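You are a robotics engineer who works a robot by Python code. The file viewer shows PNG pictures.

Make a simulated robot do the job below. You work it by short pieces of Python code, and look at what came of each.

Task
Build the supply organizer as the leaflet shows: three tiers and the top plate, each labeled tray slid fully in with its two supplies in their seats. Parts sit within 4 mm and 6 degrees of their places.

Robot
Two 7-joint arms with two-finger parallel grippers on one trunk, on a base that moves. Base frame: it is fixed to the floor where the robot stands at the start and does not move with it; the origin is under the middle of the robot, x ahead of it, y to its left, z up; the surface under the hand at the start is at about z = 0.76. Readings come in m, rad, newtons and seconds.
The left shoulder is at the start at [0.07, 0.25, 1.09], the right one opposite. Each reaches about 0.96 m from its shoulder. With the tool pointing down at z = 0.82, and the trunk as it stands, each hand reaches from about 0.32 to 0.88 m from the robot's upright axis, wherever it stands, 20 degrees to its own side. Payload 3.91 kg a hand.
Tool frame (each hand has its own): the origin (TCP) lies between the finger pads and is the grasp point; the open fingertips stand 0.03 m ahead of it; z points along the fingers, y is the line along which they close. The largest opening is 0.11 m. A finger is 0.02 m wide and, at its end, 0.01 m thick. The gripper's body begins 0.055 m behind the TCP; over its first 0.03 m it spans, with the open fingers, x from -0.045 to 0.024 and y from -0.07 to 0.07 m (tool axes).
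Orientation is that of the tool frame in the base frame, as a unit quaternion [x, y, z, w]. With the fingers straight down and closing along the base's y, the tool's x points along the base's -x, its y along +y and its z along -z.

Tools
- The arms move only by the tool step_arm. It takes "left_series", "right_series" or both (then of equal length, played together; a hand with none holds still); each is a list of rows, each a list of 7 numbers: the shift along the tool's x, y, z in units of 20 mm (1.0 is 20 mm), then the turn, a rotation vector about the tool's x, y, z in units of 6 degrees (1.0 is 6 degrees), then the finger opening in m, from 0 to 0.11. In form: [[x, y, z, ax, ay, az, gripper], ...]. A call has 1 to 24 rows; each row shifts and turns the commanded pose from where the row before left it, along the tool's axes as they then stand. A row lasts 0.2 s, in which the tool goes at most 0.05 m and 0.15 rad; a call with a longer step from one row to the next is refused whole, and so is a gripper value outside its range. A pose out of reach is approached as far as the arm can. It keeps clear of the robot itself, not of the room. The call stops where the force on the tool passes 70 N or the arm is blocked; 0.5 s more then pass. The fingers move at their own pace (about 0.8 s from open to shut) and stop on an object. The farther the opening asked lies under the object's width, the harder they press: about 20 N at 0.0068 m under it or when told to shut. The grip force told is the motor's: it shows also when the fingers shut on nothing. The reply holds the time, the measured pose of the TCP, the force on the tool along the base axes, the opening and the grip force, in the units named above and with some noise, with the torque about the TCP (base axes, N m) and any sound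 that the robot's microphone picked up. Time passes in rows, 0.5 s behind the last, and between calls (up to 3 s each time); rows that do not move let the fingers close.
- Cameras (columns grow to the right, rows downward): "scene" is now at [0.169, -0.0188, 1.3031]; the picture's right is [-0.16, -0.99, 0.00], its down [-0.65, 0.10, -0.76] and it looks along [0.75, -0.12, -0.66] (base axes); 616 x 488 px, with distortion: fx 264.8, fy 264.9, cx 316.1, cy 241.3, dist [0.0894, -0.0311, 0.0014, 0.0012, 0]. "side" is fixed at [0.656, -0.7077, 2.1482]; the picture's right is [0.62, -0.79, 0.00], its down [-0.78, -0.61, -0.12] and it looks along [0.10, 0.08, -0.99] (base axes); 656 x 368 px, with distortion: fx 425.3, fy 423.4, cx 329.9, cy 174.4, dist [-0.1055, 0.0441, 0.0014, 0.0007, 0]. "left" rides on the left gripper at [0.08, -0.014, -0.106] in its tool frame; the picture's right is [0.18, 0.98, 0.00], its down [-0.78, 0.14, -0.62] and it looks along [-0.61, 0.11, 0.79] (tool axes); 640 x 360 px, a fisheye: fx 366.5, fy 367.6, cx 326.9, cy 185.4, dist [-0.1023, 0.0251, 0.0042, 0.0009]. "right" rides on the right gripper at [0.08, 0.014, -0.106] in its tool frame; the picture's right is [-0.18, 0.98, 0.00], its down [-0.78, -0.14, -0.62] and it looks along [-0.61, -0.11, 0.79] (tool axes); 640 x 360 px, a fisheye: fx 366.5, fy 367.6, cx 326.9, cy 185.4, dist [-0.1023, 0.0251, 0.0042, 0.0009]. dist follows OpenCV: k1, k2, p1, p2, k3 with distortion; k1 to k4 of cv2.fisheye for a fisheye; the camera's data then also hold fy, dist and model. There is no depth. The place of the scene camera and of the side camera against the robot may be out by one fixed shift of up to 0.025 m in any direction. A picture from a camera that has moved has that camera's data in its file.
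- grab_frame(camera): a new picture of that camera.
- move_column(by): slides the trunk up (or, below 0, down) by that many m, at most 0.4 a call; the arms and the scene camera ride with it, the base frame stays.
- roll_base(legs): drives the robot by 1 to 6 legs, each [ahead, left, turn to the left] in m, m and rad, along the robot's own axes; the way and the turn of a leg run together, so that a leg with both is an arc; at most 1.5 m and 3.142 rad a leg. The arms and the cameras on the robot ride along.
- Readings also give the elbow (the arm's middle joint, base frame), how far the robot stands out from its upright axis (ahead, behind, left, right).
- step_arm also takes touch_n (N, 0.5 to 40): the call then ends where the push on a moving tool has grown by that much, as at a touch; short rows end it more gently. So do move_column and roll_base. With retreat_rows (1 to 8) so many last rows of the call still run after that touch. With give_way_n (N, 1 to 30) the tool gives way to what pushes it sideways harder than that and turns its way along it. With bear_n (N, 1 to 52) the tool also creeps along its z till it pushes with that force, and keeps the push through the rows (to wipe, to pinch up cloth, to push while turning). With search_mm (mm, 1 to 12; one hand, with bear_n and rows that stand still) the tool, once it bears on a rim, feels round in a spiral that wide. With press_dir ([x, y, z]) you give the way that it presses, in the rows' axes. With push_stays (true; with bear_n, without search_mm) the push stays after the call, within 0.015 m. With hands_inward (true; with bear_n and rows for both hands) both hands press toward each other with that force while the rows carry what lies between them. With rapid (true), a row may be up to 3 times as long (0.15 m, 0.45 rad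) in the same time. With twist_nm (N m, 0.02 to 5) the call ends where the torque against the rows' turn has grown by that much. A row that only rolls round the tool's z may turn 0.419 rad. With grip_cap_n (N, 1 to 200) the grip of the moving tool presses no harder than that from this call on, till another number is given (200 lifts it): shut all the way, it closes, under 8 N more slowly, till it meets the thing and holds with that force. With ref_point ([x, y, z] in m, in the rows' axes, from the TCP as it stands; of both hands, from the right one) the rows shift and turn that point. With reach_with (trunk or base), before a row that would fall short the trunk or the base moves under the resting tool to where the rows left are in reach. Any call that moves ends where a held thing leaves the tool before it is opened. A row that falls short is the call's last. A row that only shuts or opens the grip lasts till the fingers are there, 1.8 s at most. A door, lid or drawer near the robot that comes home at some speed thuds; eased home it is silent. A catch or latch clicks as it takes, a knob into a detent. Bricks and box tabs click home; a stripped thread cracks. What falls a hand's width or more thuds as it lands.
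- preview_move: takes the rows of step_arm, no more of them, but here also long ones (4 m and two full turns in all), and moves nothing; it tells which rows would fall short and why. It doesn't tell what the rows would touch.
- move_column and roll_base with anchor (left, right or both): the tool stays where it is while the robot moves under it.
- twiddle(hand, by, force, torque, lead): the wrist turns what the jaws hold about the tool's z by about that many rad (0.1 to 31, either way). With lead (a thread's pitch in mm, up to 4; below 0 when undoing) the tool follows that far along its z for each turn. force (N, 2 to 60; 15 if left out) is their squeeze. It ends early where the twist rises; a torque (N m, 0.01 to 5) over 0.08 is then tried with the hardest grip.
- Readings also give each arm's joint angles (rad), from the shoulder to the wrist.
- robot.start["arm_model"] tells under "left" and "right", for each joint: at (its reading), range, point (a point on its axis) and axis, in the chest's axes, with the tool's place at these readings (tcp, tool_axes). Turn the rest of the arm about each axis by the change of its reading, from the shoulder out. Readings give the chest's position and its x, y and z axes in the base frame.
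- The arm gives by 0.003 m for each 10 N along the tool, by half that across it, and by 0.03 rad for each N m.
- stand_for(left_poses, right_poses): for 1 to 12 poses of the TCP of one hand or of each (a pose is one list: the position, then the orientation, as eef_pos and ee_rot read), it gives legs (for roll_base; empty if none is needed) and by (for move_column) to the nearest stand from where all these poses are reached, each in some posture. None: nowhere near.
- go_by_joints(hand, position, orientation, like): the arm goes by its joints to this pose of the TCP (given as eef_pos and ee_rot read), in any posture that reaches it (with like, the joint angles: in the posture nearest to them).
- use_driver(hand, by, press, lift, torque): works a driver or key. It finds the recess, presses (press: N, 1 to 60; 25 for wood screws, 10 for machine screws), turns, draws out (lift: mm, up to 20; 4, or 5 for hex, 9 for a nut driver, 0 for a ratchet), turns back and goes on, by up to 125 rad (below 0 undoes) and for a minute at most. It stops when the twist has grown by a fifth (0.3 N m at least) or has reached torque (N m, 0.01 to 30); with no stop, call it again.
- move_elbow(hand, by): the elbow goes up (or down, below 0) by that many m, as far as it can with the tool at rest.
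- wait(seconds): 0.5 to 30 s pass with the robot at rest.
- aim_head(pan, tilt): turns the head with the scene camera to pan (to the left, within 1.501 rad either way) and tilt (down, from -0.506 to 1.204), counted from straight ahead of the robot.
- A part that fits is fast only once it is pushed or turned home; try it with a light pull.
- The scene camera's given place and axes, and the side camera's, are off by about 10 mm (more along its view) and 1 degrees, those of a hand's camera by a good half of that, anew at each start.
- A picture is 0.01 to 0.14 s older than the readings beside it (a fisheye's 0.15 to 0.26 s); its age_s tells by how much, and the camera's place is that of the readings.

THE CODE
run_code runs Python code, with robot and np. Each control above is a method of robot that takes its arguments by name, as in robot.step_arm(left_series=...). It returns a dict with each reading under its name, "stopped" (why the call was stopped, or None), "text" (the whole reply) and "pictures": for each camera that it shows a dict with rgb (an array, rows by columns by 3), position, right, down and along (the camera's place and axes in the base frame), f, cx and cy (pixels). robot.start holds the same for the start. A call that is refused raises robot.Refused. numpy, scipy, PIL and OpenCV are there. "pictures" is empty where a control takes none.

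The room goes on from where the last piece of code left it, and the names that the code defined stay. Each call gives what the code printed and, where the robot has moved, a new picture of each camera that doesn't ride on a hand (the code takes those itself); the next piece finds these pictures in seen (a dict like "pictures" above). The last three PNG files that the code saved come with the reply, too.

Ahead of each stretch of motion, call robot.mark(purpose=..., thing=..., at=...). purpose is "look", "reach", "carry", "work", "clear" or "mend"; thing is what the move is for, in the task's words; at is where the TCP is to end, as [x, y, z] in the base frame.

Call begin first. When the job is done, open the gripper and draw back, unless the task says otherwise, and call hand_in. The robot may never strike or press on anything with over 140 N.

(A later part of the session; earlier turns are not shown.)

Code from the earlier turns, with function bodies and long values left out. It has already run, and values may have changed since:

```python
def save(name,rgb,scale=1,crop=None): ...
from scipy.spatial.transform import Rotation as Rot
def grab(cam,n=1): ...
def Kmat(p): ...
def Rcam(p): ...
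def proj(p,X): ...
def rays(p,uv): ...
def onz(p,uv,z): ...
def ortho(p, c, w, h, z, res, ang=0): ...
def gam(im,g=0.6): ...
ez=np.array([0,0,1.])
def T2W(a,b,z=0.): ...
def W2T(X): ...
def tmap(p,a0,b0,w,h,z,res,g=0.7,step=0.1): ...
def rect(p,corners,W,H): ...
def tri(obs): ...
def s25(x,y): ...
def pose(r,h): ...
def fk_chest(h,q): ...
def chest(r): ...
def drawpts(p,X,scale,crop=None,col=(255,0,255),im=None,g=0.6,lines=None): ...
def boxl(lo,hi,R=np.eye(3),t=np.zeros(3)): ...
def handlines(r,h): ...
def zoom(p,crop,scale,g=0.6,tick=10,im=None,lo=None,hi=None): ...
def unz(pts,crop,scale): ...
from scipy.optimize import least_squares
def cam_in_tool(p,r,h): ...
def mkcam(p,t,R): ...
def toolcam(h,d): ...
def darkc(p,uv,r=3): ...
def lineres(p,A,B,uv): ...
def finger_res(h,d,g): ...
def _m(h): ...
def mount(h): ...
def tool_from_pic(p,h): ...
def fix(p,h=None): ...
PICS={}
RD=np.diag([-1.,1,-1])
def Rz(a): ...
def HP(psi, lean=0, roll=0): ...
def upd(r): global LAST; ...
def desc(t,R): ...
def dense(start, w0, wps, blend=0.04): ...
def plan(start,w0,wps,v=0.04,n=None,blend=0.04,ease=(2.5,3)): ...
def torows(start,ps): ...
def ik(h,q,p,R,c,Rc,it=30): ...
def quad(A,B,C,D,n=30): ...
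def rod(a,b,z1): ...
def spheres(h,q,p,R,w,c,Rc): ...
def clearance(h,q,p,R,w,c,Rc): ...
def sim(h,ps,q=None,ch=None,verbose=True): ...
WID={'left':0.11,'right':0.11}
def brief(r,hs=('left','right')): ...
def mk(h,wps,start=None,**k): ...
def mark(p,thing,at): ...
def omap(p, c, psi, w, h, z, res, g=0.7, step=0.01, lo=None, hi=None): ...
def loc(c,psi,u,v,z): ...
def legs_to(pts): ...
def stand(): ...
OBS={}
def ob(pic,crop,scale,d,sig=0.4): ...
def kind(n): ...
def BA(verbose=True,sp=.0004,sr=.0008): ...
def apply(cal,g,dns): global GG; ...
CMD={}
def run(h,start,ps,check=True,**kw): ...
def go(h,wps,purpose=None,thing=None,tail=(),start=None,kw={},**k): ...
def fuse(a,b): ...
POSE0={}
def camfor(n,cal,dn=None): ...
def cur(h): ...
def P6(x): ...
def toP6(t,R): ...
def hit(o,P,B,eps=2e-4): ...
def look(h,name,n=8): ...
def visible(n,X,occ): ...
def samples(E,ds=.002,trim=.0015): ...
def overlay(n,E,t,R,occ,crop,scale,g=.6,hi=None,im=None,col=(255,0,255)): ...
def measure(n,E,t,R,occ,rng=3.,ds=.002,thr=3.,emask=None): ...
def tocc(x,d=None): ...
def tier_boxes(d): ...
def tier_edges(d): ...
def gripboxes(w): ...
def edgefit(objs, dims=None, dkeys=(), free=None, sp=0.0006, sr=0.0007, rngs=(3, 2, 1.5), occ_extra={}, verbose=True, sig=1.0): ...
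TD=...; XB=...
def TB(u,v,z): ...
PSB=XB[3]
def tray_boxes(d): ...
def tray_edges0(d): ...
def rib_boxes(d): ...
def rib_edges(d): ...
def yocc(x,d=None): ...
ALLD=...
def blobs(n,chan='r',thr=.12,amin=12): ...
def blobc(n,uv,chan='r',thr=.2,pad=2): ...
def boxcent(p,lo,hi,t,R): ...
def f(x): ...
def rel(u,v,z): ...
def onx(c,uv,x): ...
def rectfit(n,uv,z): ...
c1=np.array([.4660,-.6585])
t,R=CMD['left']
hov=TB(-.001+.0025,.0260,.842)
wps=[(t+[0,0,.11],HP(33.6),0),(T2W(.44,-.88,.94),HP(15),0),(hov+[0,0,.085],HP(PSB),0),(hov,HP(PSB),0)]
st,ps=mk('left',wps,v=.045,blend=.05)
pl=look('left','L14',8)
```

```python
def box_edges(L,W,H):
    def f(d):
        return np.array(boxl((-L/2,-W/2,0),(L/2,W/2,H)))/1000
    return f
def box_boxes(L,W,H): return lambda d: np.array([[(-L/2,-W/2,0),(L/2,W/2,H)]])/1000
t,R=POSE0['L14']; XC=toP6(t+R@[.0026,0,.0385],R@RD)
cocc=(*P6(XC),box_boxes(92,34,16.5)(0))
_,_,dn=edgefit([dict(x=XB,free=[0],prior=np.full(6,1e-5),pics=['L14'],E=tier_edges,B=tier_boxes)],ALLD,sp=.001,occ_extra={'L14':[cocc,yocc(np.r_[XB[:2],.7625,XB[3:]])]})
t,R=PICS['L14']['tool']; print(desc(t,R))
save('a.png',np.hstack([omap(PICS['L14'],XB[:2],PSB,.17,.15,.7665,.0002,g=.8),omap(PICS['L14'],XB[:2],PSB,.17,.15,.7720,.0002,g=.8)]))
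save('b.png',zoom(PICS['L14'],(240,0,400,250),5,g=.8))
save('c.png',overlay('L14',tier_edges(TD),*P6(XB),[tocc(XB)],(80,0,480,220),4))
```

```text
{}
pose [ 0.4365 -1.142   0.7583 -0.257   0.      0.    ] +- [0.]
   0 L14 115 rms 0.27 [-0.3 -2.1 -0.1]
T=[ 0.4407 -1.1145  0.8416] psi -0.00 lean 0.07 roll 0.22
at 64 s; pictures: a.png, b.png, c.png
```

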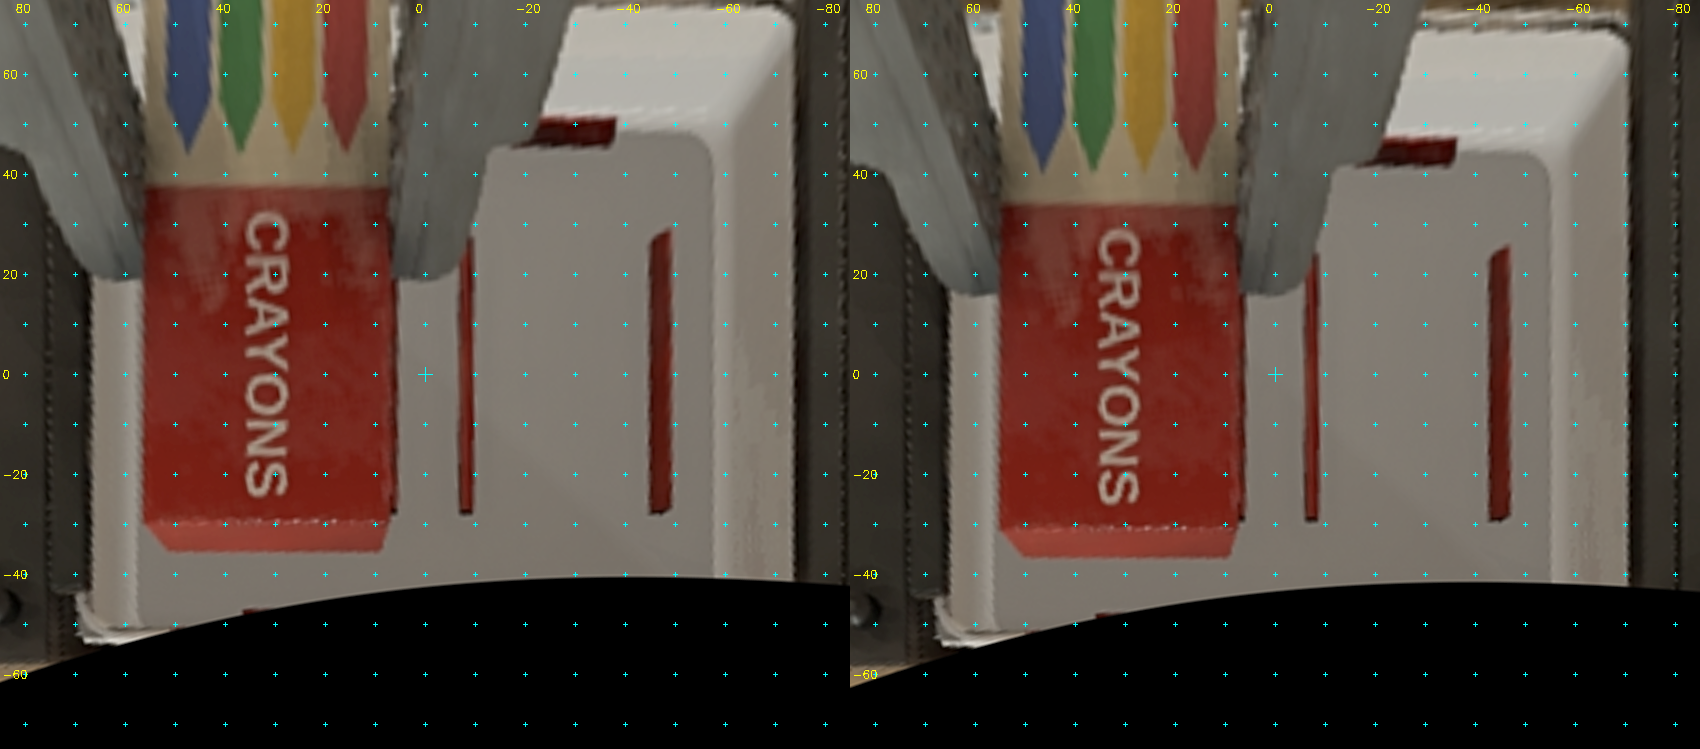

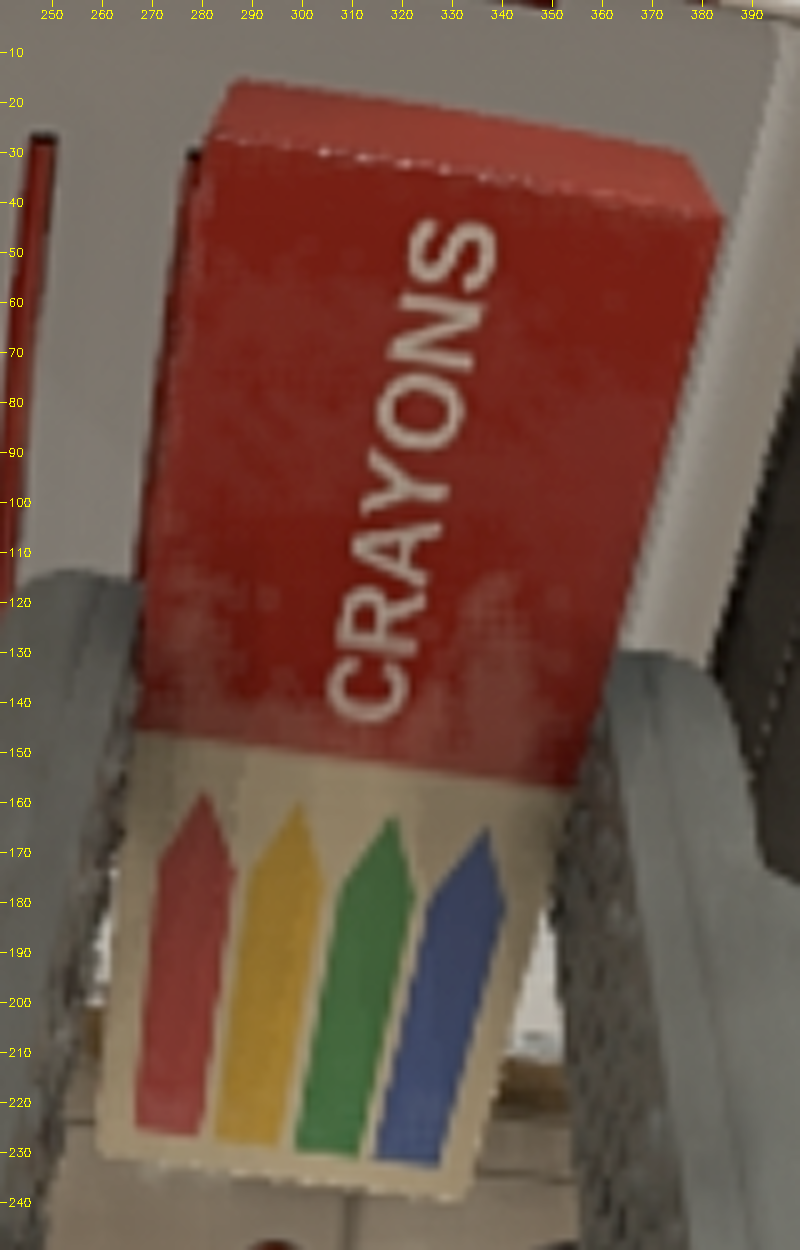

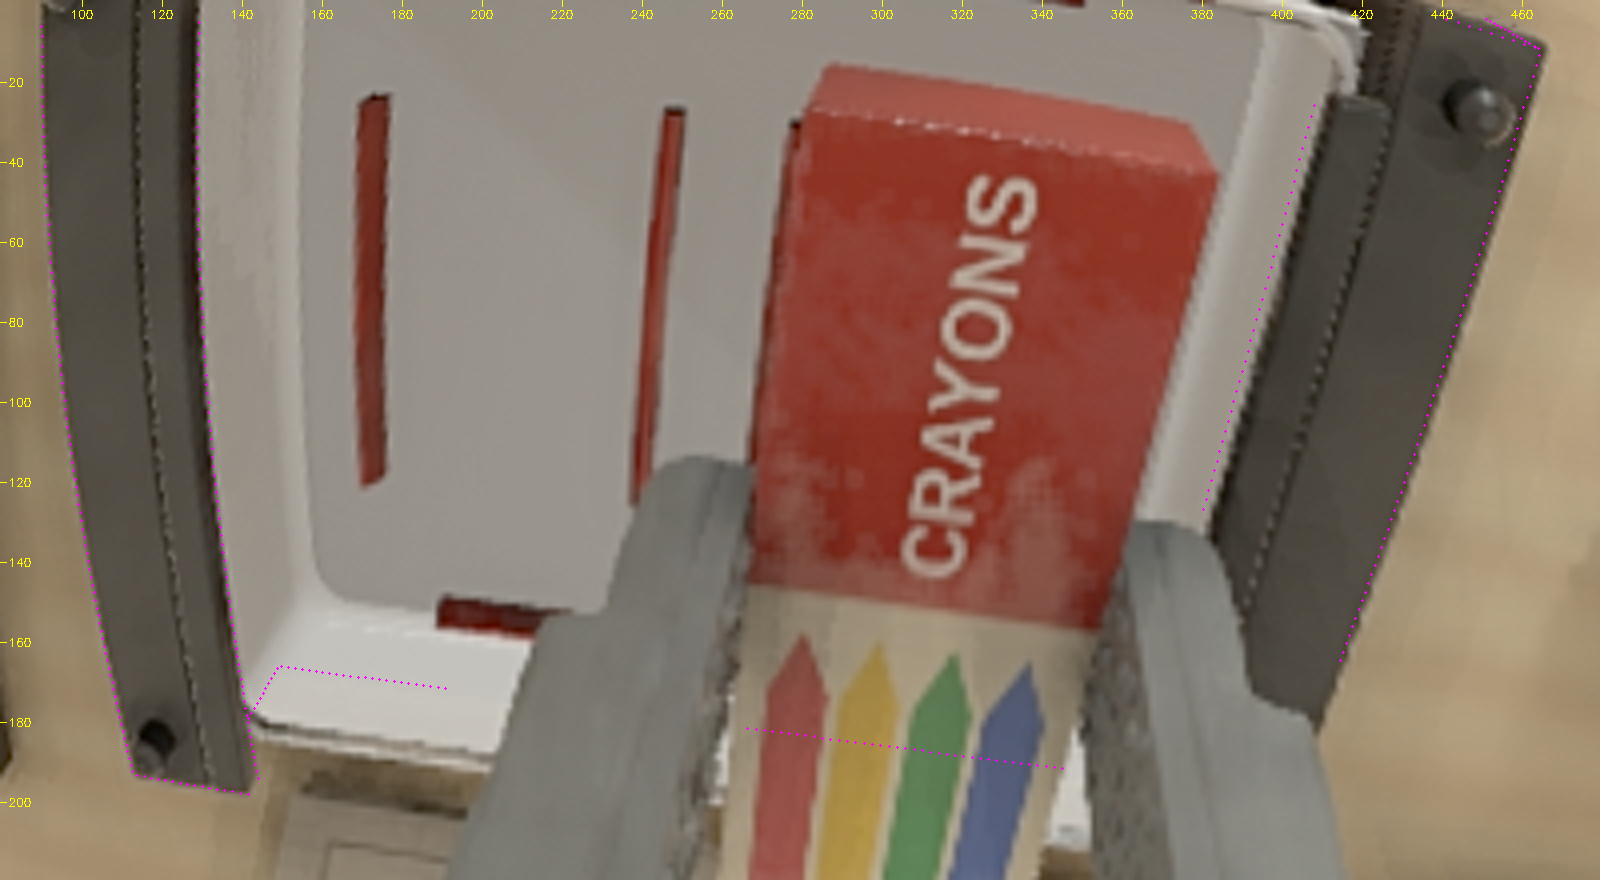

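```python
def ptfit(n,loc_,uv,x0,free=(0,1,2,3,4,5),prior=None):
    loc_=np.array(loc_,float)/1000; free=list(free); x0=np.array(x0,float)
    def g(y): x=x0.copy(); x[free]=y; return x
    def f(y):
        t,R=P6(g(y)); r=(proj(PICS[n],loc_@R.T+t)-uv).ravel()/.4
        return r if prior is None else np.r_[r,((g(y)-x0)/prior)[free]]
    s=least_squares(f,x0[free],x_scale=np.array([.001]*3+[.5]*3)[free],jac='3-point'); print('res px',np.round(s.fun[:2*len(loc_)]*.4,1)); return g(s.x)
def inT(x,ref=None):
    ref=XB if ref is None else ref
    t,R=P6(ref); t2,R2=P6(x); return np.r_[R.T@(t2-t)*1000,Rot.from_matrix(R.T@R2).as_euler('ZYX',degrees=True)]
L,W,H=45.75,17,17
uv=unz([(205,135),(724,215),(97,1158),(464,1201),(234,77),(686,156)],(240,0),5)
XC=ptfit('L14',[(-L,-W,H),(-L,W,H),(L,-W,H),(L,W,H),(-L,-W,0),(-L,W,0)],uv,XC,prior=np.array([.005,.005,.002,1,.5,.5]))
print(inT(XC)); t,R=PICS['L14']['tool']; print('in hand',R.T@(P6(XC)[0]-t))
```

```text
res px [ 0.  -0.9  0.2  0.3 -0.4 -0.5  0.5  0.  -0.8  0.9  0.4  0.2]
[ 3.1272 27.772  43.4948 -0.0353 -0.4049  0.0725]
in hand [0.001  0.0001 0.0398]
at 64 s; pictures: none, as the robot has not moved
```

```python
def nudge(h,d,dyaw=0,ref=None,purpose=None,thing=None,w=None,mid=.6,v=.02,about=None,drot=None,tail=(),**kw):
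    st=CMD.get(h) or cur(h); t,R=st; Rr=P6(XB if ref is None else ref)[1]; d=np.array(d,float)/1000; w=WID[h] if w is None else w
    Q=Rz(np.radians(dyaw)) if drot is None else Rr@Rot.from_euler('ZYX',drot,degrees=True).as_matrix()@Rr.T
    off=np.zeros(3) if about is None else (Q@(t-about)-(t-about))
    lat=Rr@np.array([d[0],d[1],0])+off
    wps=[(t+lat+ez*d[2]*mid,Q@R,w),(t+lat+ez*d[2],Q@R,w)] if mid else [(t+lat+ez*d[2],Q@R,w)]
    return go(h,wps,purpose,thing,start=st,v=v,blend=.004,kw=kw,tail=tail)
INH=R.T@(P6(XC)[0]-t); INHR=R.T@P6(XC)[1]
def held(n,inh=None,inr=None):
    t,R=PICS[n]['tool']; return toP6(t+R@(INH if inh is None else inh),R@(INHR if inr is None else inr))
def register(n,occ=(),objs=None,sp=.0012):
    objs=objs or [XB]
    edgefit([dict(x=x,free=[0],prior=np.full(6,1e-5),pics=[n],E=tier_edges,B=tier_boxes) for x in objs],ALLD,sp=sp,occ_extra={n:list(occ)})
r=nudge('left',(-3.9,-1.6,-27),-.15,purpose='carry',thing='first crayon box')
look('left','L15')
XRED=toP6(*[P6(XB)[0]+P6(XB)[1]@[-.0008,-.0003,.004],P6(XB)[1]])
register('L15',[(*P6(held('L15')),box_boxes(93,35,17)(0)),yocc(XRED)])
print(inT(held('L15')))
save('a.png',gam(PICS['L15']['rgb'],.7),2.5)
save('b.png',np.hstack([omap(PICS['L15'],XB[:2],PSB,.17,.15,.7655,.0002,g=.8),omap(PICS['L15'],XB[:2],PSB,.17,.15,.771,.0002,g=.8)]))
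```

```text
stopped: None | t 65.7
  left T=[ 0.4379 -1.1163  0.8125] psi 0.01 lean 0.06 roll 0.24 | read [ 0.4373 -1.116   0.8129] F [-0.3 -0.3 -0.4] Tq [ 0.02 -0.01  0.01] w 0.033 g 19.9
    q [1.054, 0.564, -1.543, 1.714, 1.093, -1.393, 1.211] elbow [ 0.29 -0.78  1.08]
  chest [-0.089 -1.223  1.251]
   ["left joints allow a turn about the tool's z of: [4.363, -2.793]"]
  miss mm [ 3.7  1.3 -2.5] deg [ 0.24 -0.06  0.41]
{}
pose [ 0.4365 -1.142   0.7583 -0.257   0.      0.    ] +- [0.]
   0 L15 210 rms 0.33 [-0.  -0.6  0.2]
[ 0.3378 25.3688 14.6054 -0.0397 -0.3886  0.0887]
at 66 s; pictures: scene, side, a.png, b.png
```

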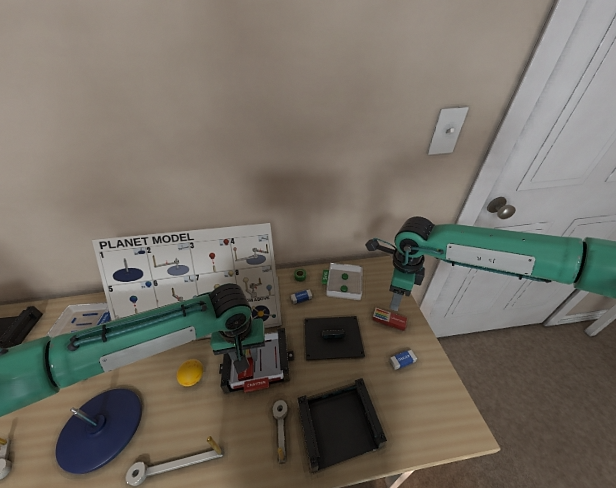

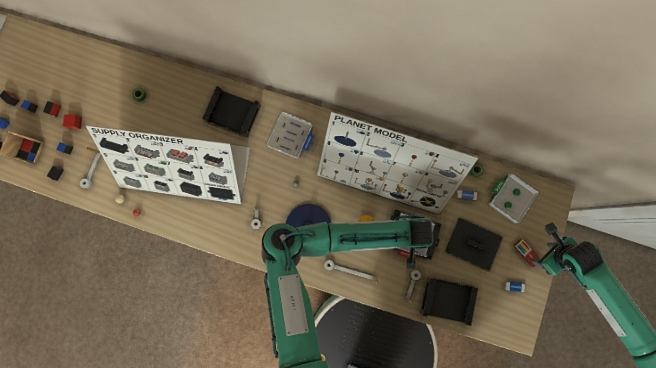

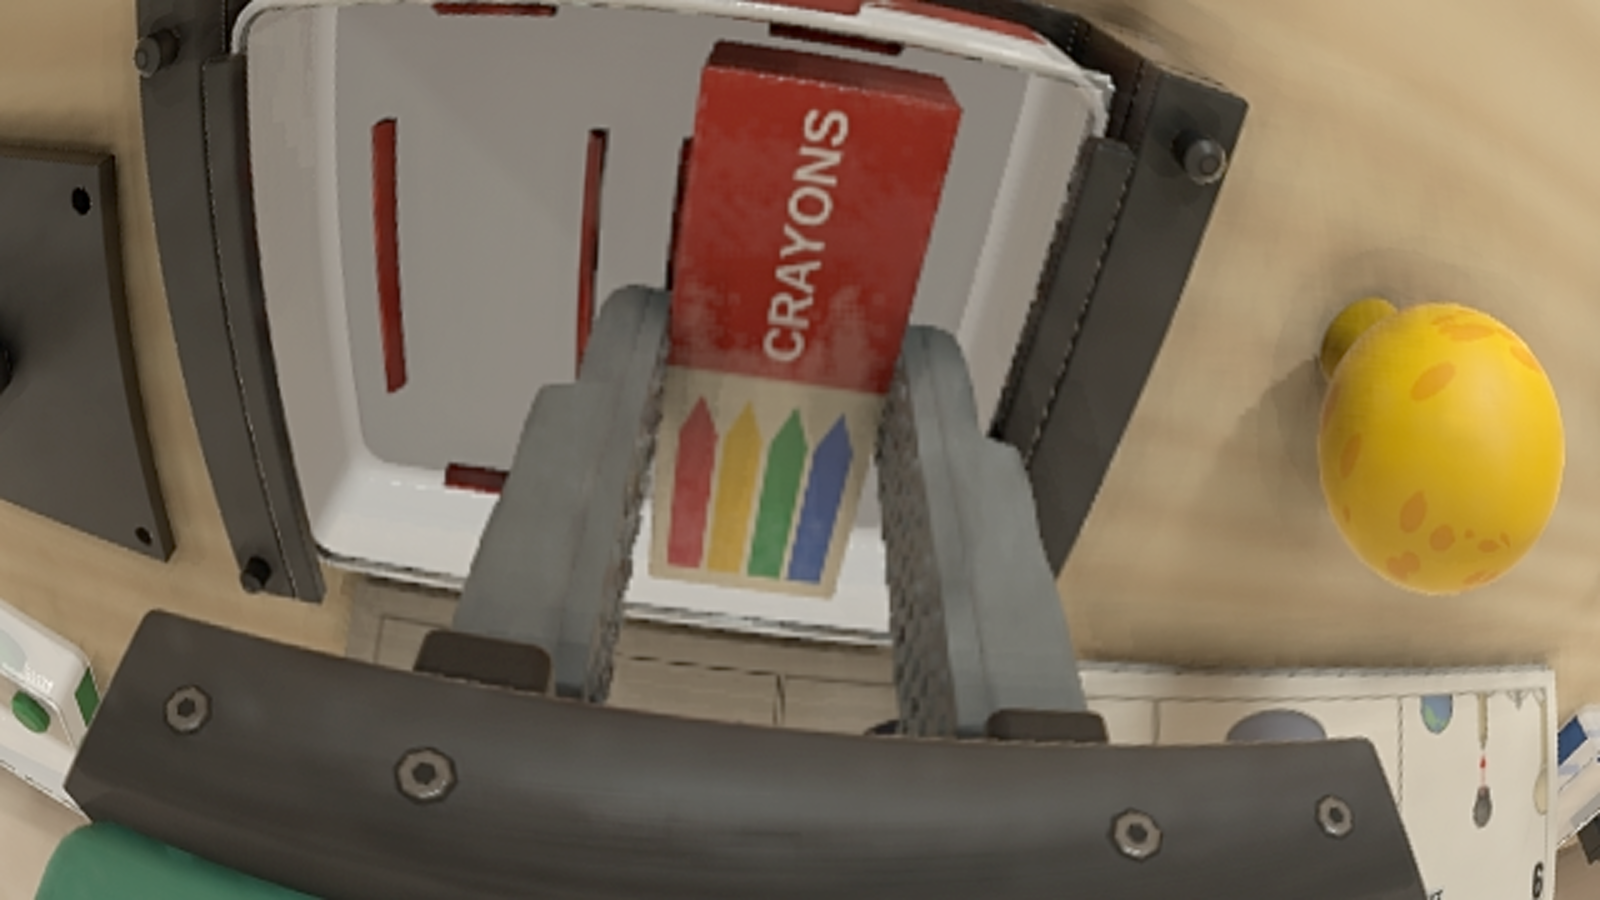

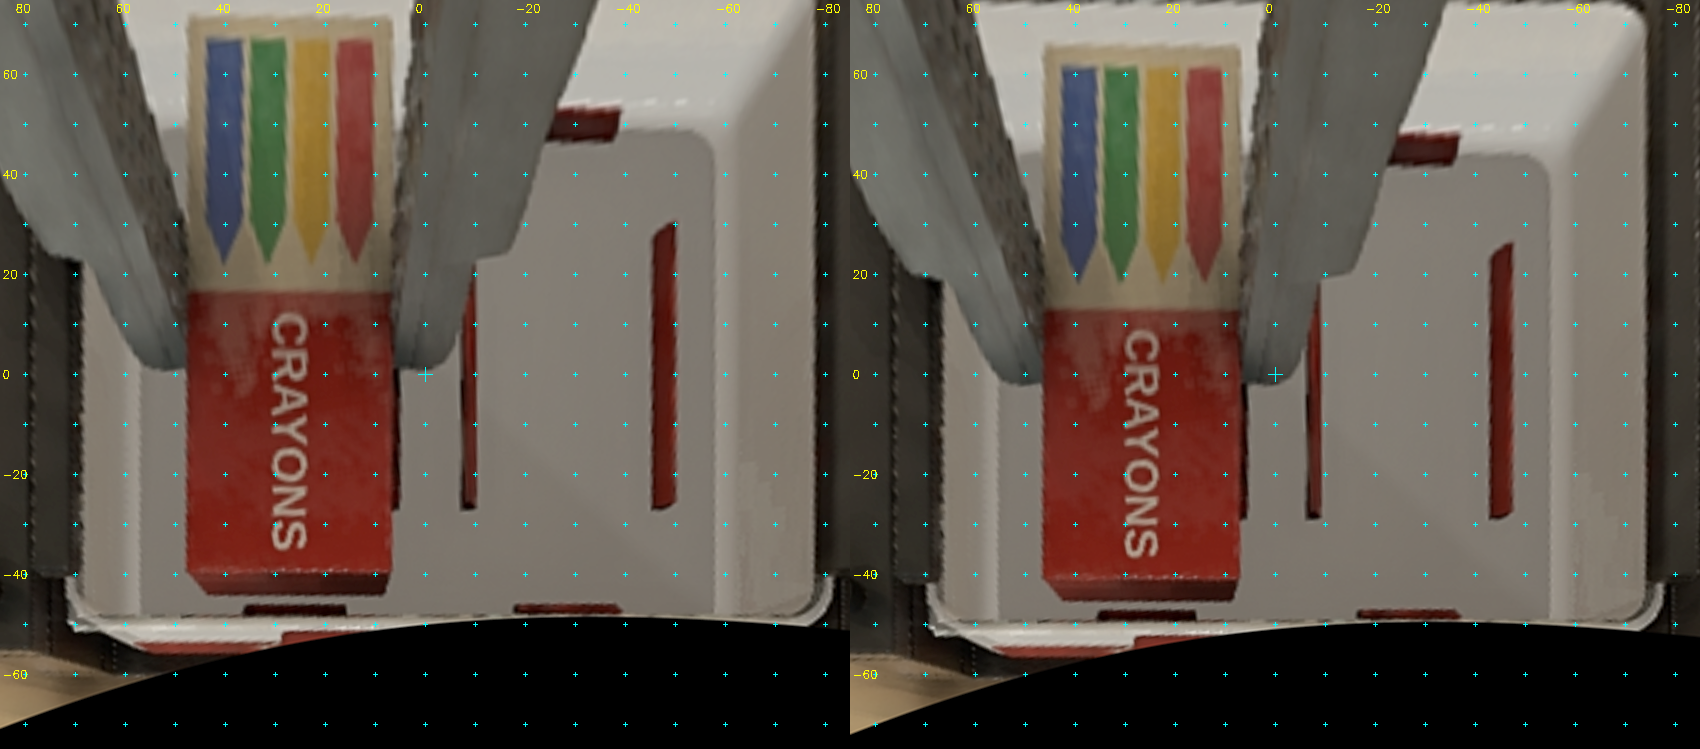

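```python
t,R=CMD['left']; Rr=P6(XB)[1]
ps=[(t+Rr@np.array(d)/1000,R,0) for d in[(-.8,.5,-1),(-.8,.5,-4),(-.8,.5,-6.5),(-.8,.5,-8.5),(-.8,.5,-10.5)]]
mark('carry','first crayon box',ps[-1][0])
r=run('left',CMD['left'],ps,touch_n=3)
look('left','L16'); register('L16',[(*P6(held('L16')),box_boxes(93,35,17)(0)),yocc(XRED)])
print(inT(held('L16')))
save('a.png',gam(PICS['L16']['rgb'],.7),2.5)
```

```text
stopped: stopped in row 5 (left hand): the force on the tool changed by as much as was asked; the commanded pose now lies on the row's line, as far along as the tool got | t 67.4
  left T=[ 0.4382 -1.1156  0.8041] psi -0.00 lean 0.11 roll 0.24 | read [ 0.4384 -1.1153  0.8043] F [-0.5 -0.4 -0.5] Tq [ 0.01 -0.01  0.  ] w 0.033 g 19.9
    q [1.044, 0.56, -1.546, 1.7, 1.082, -1.381, 1.204] elbow [ 0.29 -0.79  1.07]
  chest [-0.089 -1.223  1.251]
   ["left joints allow a turn about the tool's z of: [4.363, -2.793]", "stopped in row 5 (left hand): the force on the tool changed by as much as was asked; the commanded pose now lies on the row's line, as far along as the tool got"]
  miss mm [ 4.8  1.5 -0.4] deg [ 0.24 -0.11  0.4 ]
{}
pose [ 0.4365 -1.142   0.7583 -0.257   0.      0.    ] +- [0.]
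   0 L16 210 rms 0.49 [-0.1 -0.8  0.2]
[ 0.6611 25.8901  6.1474 -0.0532 -0.4223  0.1111]
at 67 s; pictures: scene, side, a.png
```

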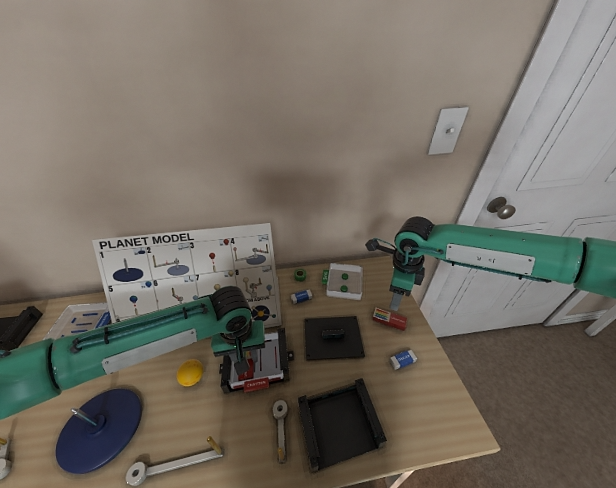

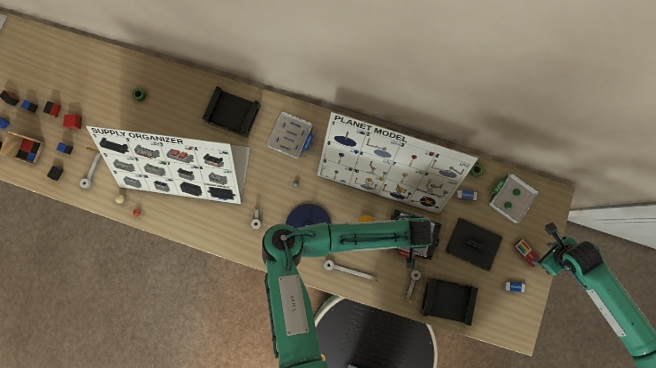

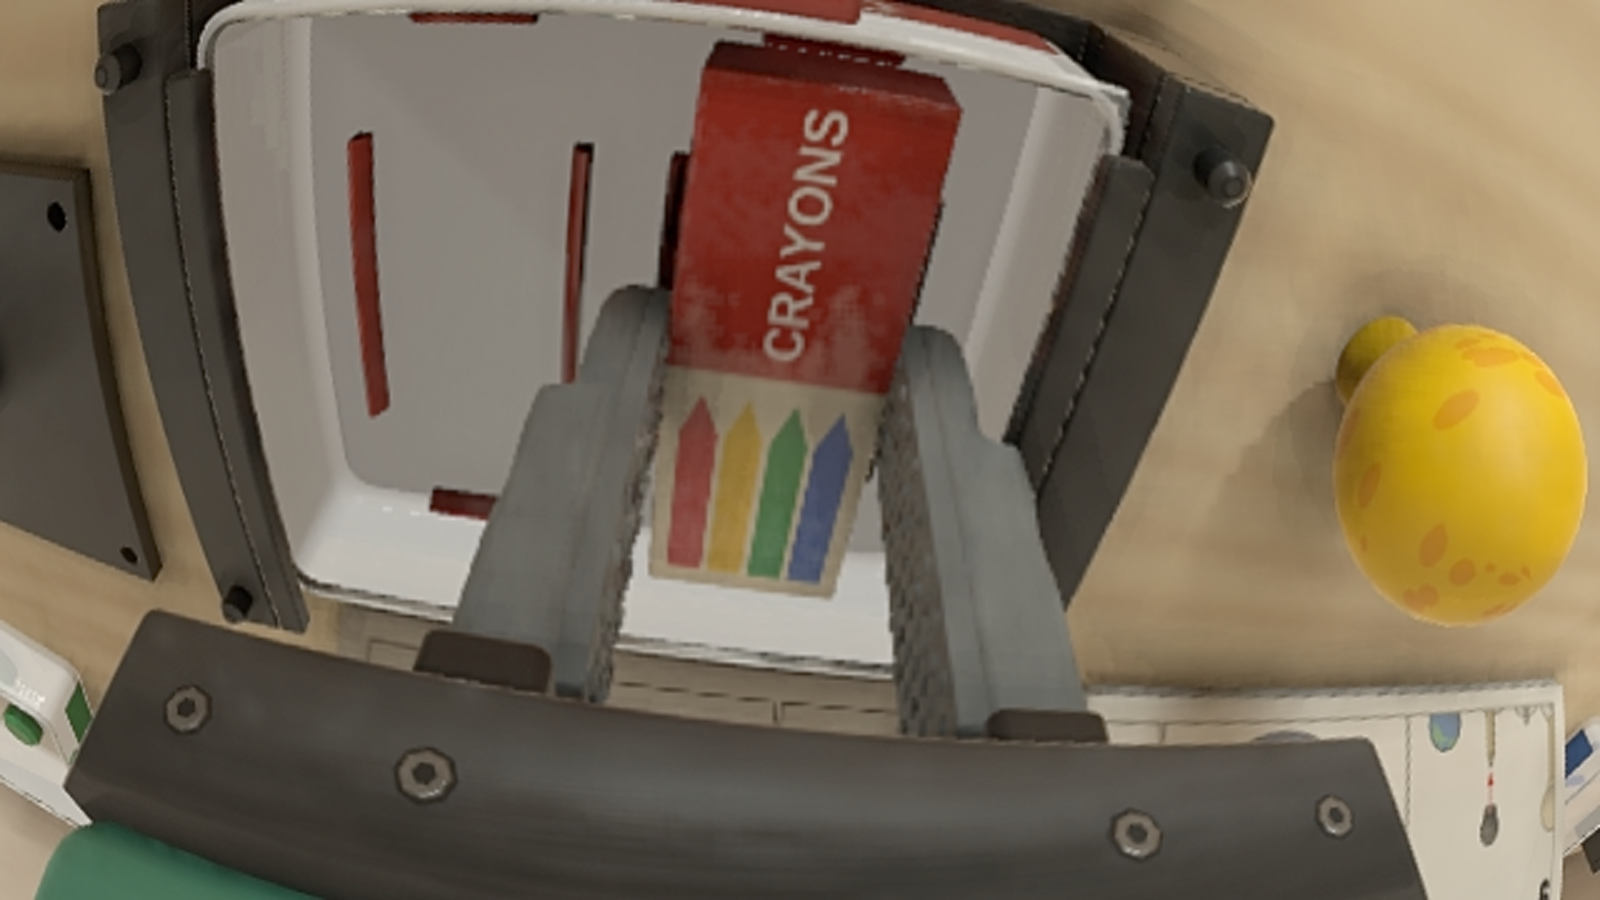

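```python
def release_go(h,w,wps,purpose,thing,v=.04,blend=.04,wait_rows=1,**k):
    st=cur(h) if CMD.get(h) is None else CMD[h]; t,R=st
    ps=[(t,R,w)]*wait_rows+plan(st,w,wps(t,R),v=v,blend=blend)
    mark(purpose,thing,ps[-1][0]); return run(h,st,ps,**k)
r=release_go('left',.0395,lambda t,R:[(t+[0,0,.09],R,.0395),(T2W(.40,-.95,.95),HP(0),.0395)],'clear','first crayon box',blend=.035)
c2=np.array([.4908,-1.5281])
r=go('right',[(T2W(*c2,.84),HP(-122.2),.052),(T2W(*c2,.7985),HP(-122.2),.046)],'reach','second crayon box',start=cur('right'),tail=[0],v=.028)
look('right','R17'); look('left','L17')
save('a.png',gam(PICS['R17']['rgb'],.7),2); save('b.png',gam(PICS['L17']['rgb'],.7),2.5)
```

```text
stopped: None | t 70.7
  left T=[ 0.3973 -0.9498  0.9474] psi -0.08 lean 0.17 roll 0.17 | read [ 0.3983 -0.9504  0.9473] F [ 0.   0.1 -0.5] Tq [-0.03  0.01  0.02] w 0.039 g 0.0
    q [1.175, 1.045, -1.415, 2.07, 1.302, -1.497, 1.04] elbow [ 0.19 -0.64  1.17]
  chest [-0.091 -1.222  1.253]
   ["left joints allow a turn about the tool's z of: [4.014, -1.92]"]
  miss mm [-2.7  0.2 -2.6] deg [ 0.17 -0.17 -0.08]
stopped: None | t 73.9
  right T=[ 0.4917 -1.527   0.7968] psi -122.26 lean -0.22 roll -0.14 | read [ 0.4915 -1.5265  0.7965] F [ 0.1 -1.1  0.4] Tq [ 0.01 -0.05  0.02] w 0.0327 g 20.3
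    q [1.155, 0.799, -1.651, 1.531, -1.861, 1.183, -0.232] elbow [ 0.23 -1.75  1.13]
  chest [-0.091 -1.222  1.253]
   ["right joints allow a turn about the tool's z of: [3.316, -2.793]"]
  miss mm [ 0.9  1.1 -1.7] deg [ 0.26  0.   -0.06]
at 74 s; pictures: scene, side, a.png, b.png
```

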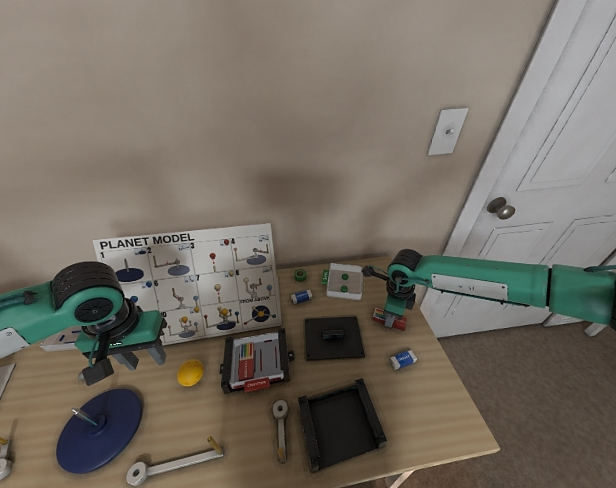

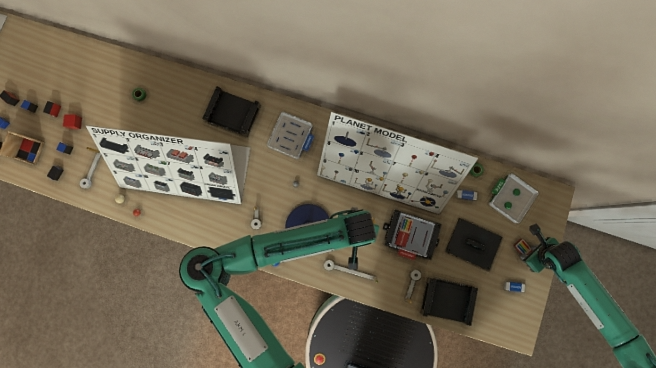

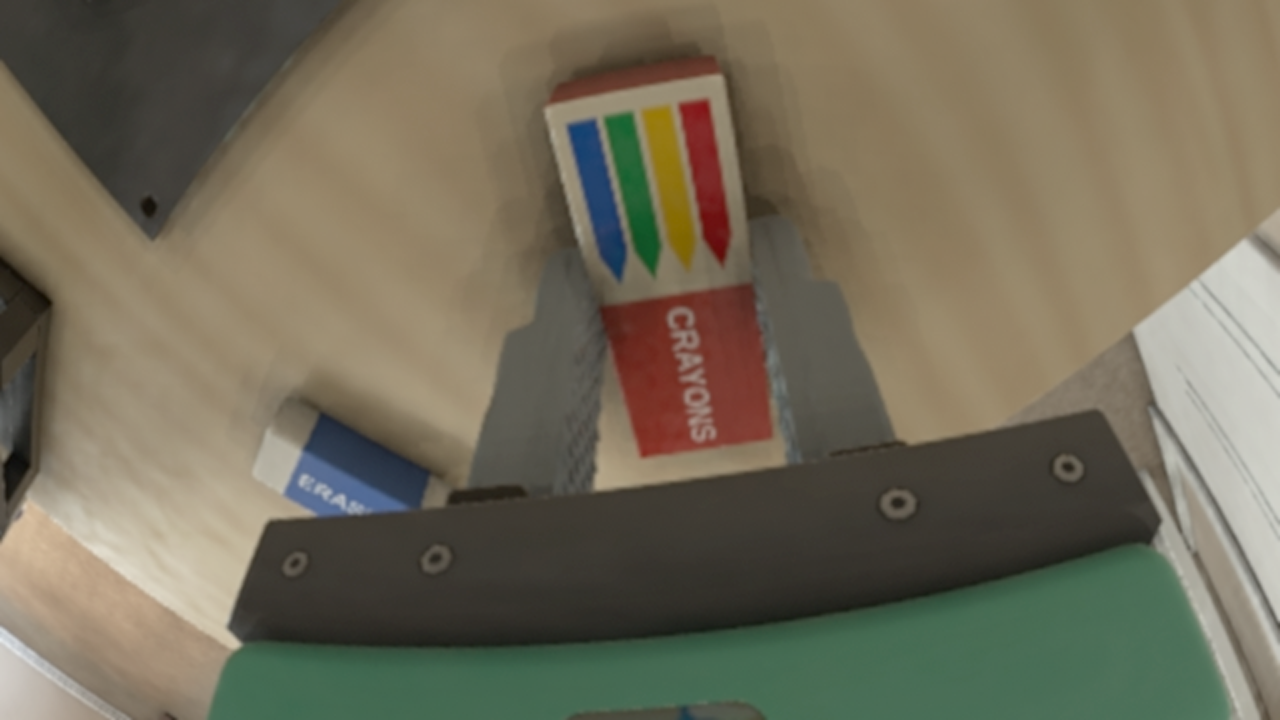

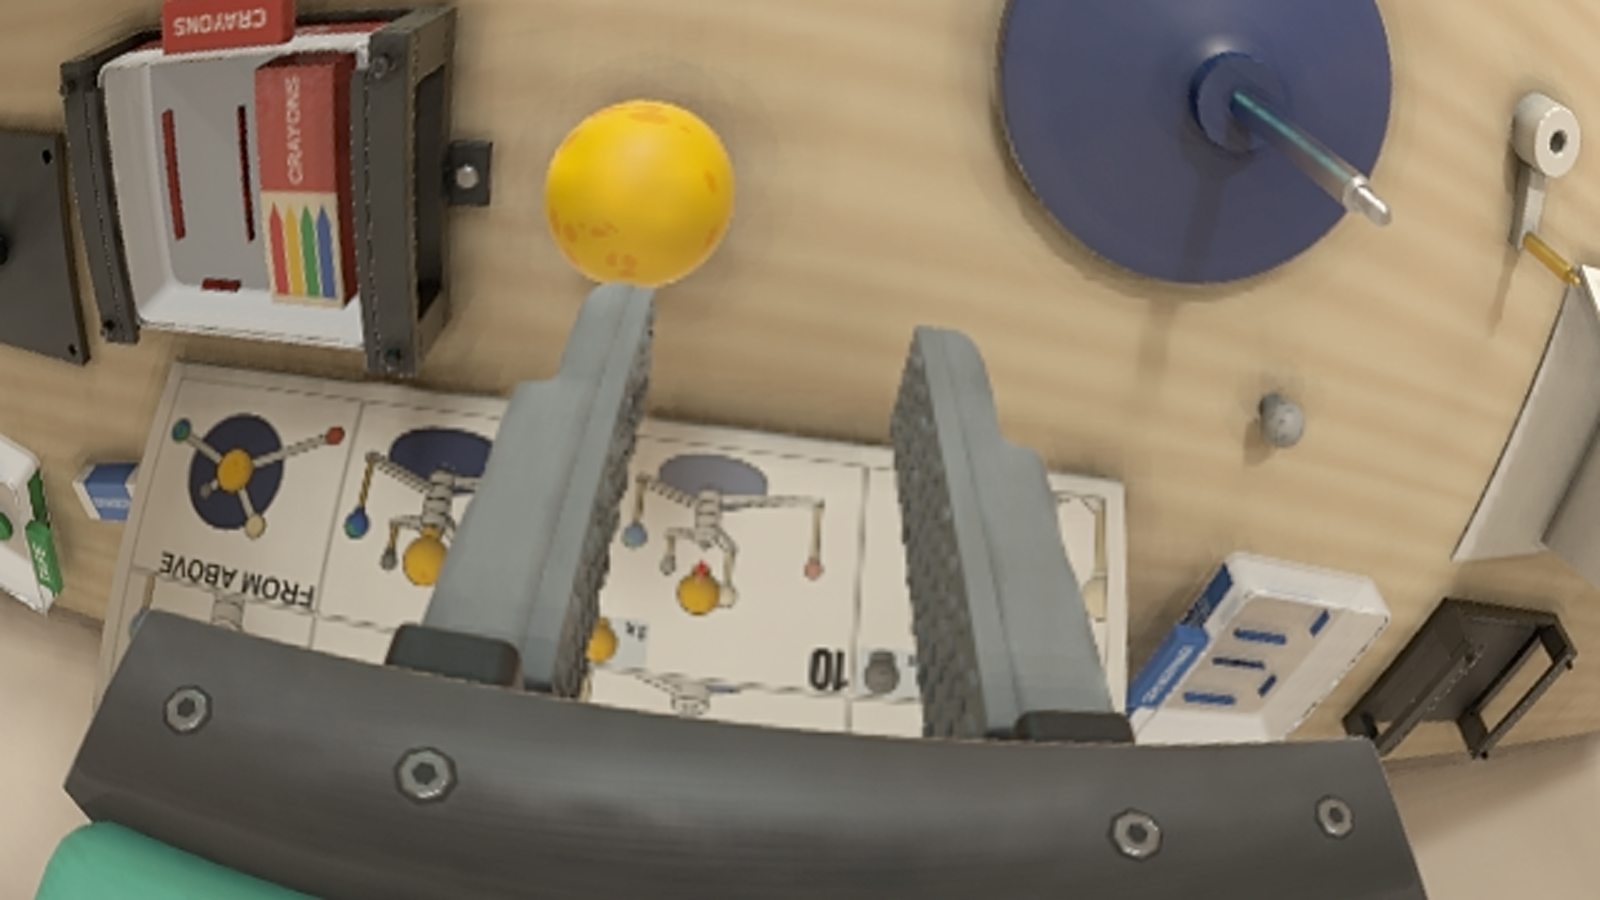

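```python
t,R=CMD['right']
hov=TB(-.0008,-.0269,.840)
wps=[(t+[0,0,.075],HP(-122.2),0),(T2W(.46,-1.33,.90),HP(-155),0),(hov+[0,0,.05],HP(PSB-180),0),(hov,HP(PSB-180),0)]
st,ps=mk('right',wps,v=.045,blend=.04); q=sim('right',ps); sim('right',plan(ps[-1][:2],0,[(hov-[0,0,.04],HP(PSB-180),.033)]),q)
r=go('right',wps,'carry','second crayon box',v=.045,blend=.04)
look('right','R18'); look('left','L18')
save('a.png',gam(PICS['R18']['rgb'],.7),2.5); save('b.png',zoom(PICS['R18'],(255,0,415,250),5,g=.8)); save('c.png',zoom(PICS['L18'],(0,0,220,200),5,g=.8))
```

```text
right n 13 ikerr 0.0002 margin 0.50 q [ 1.14  0.15 -1.6   1.48 -1.99  1.45  1.34] elbow [ 0.33 -1.52  1.09] {'planet': (0.067, 'cam', 12)}
right n 3 ikerr 0.0002 margin 0.54 q [ 1.09  0.13 -1.63  1.41 -2.03  1.39  1.32] elbow [ 0.32 -1.51  1.07] {'planet': (0.047, 'cam', 2)}
stopped: None | t 77.5
  right T=[ 0.4346 -1.1684  0.8432] psi 179.95 lean -0.18 roll -0.12 | read [ 0.4342 -1.1682  0.8429] F [ 0.8 -0.7 -0.7] Tq [ 0.02 -0.01  0.01] w 0.0327 g 19.8
    q [1.141, 0.154, -1.595, 1.492, -1.995, 1.45, 1.349] elbow [ 0.33 -1.52  1.09]
  chest [-0.09  -1.221  1.251]
   ["right joints allow a turn about the tool's z of: [2.094, -4.363]"]
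  miss mm [-1.   0.5  3.2] deg [ 0.12 -0.18  0.21]
at 78 s; pictures: scene, side, a.png, b.png, c.png
```

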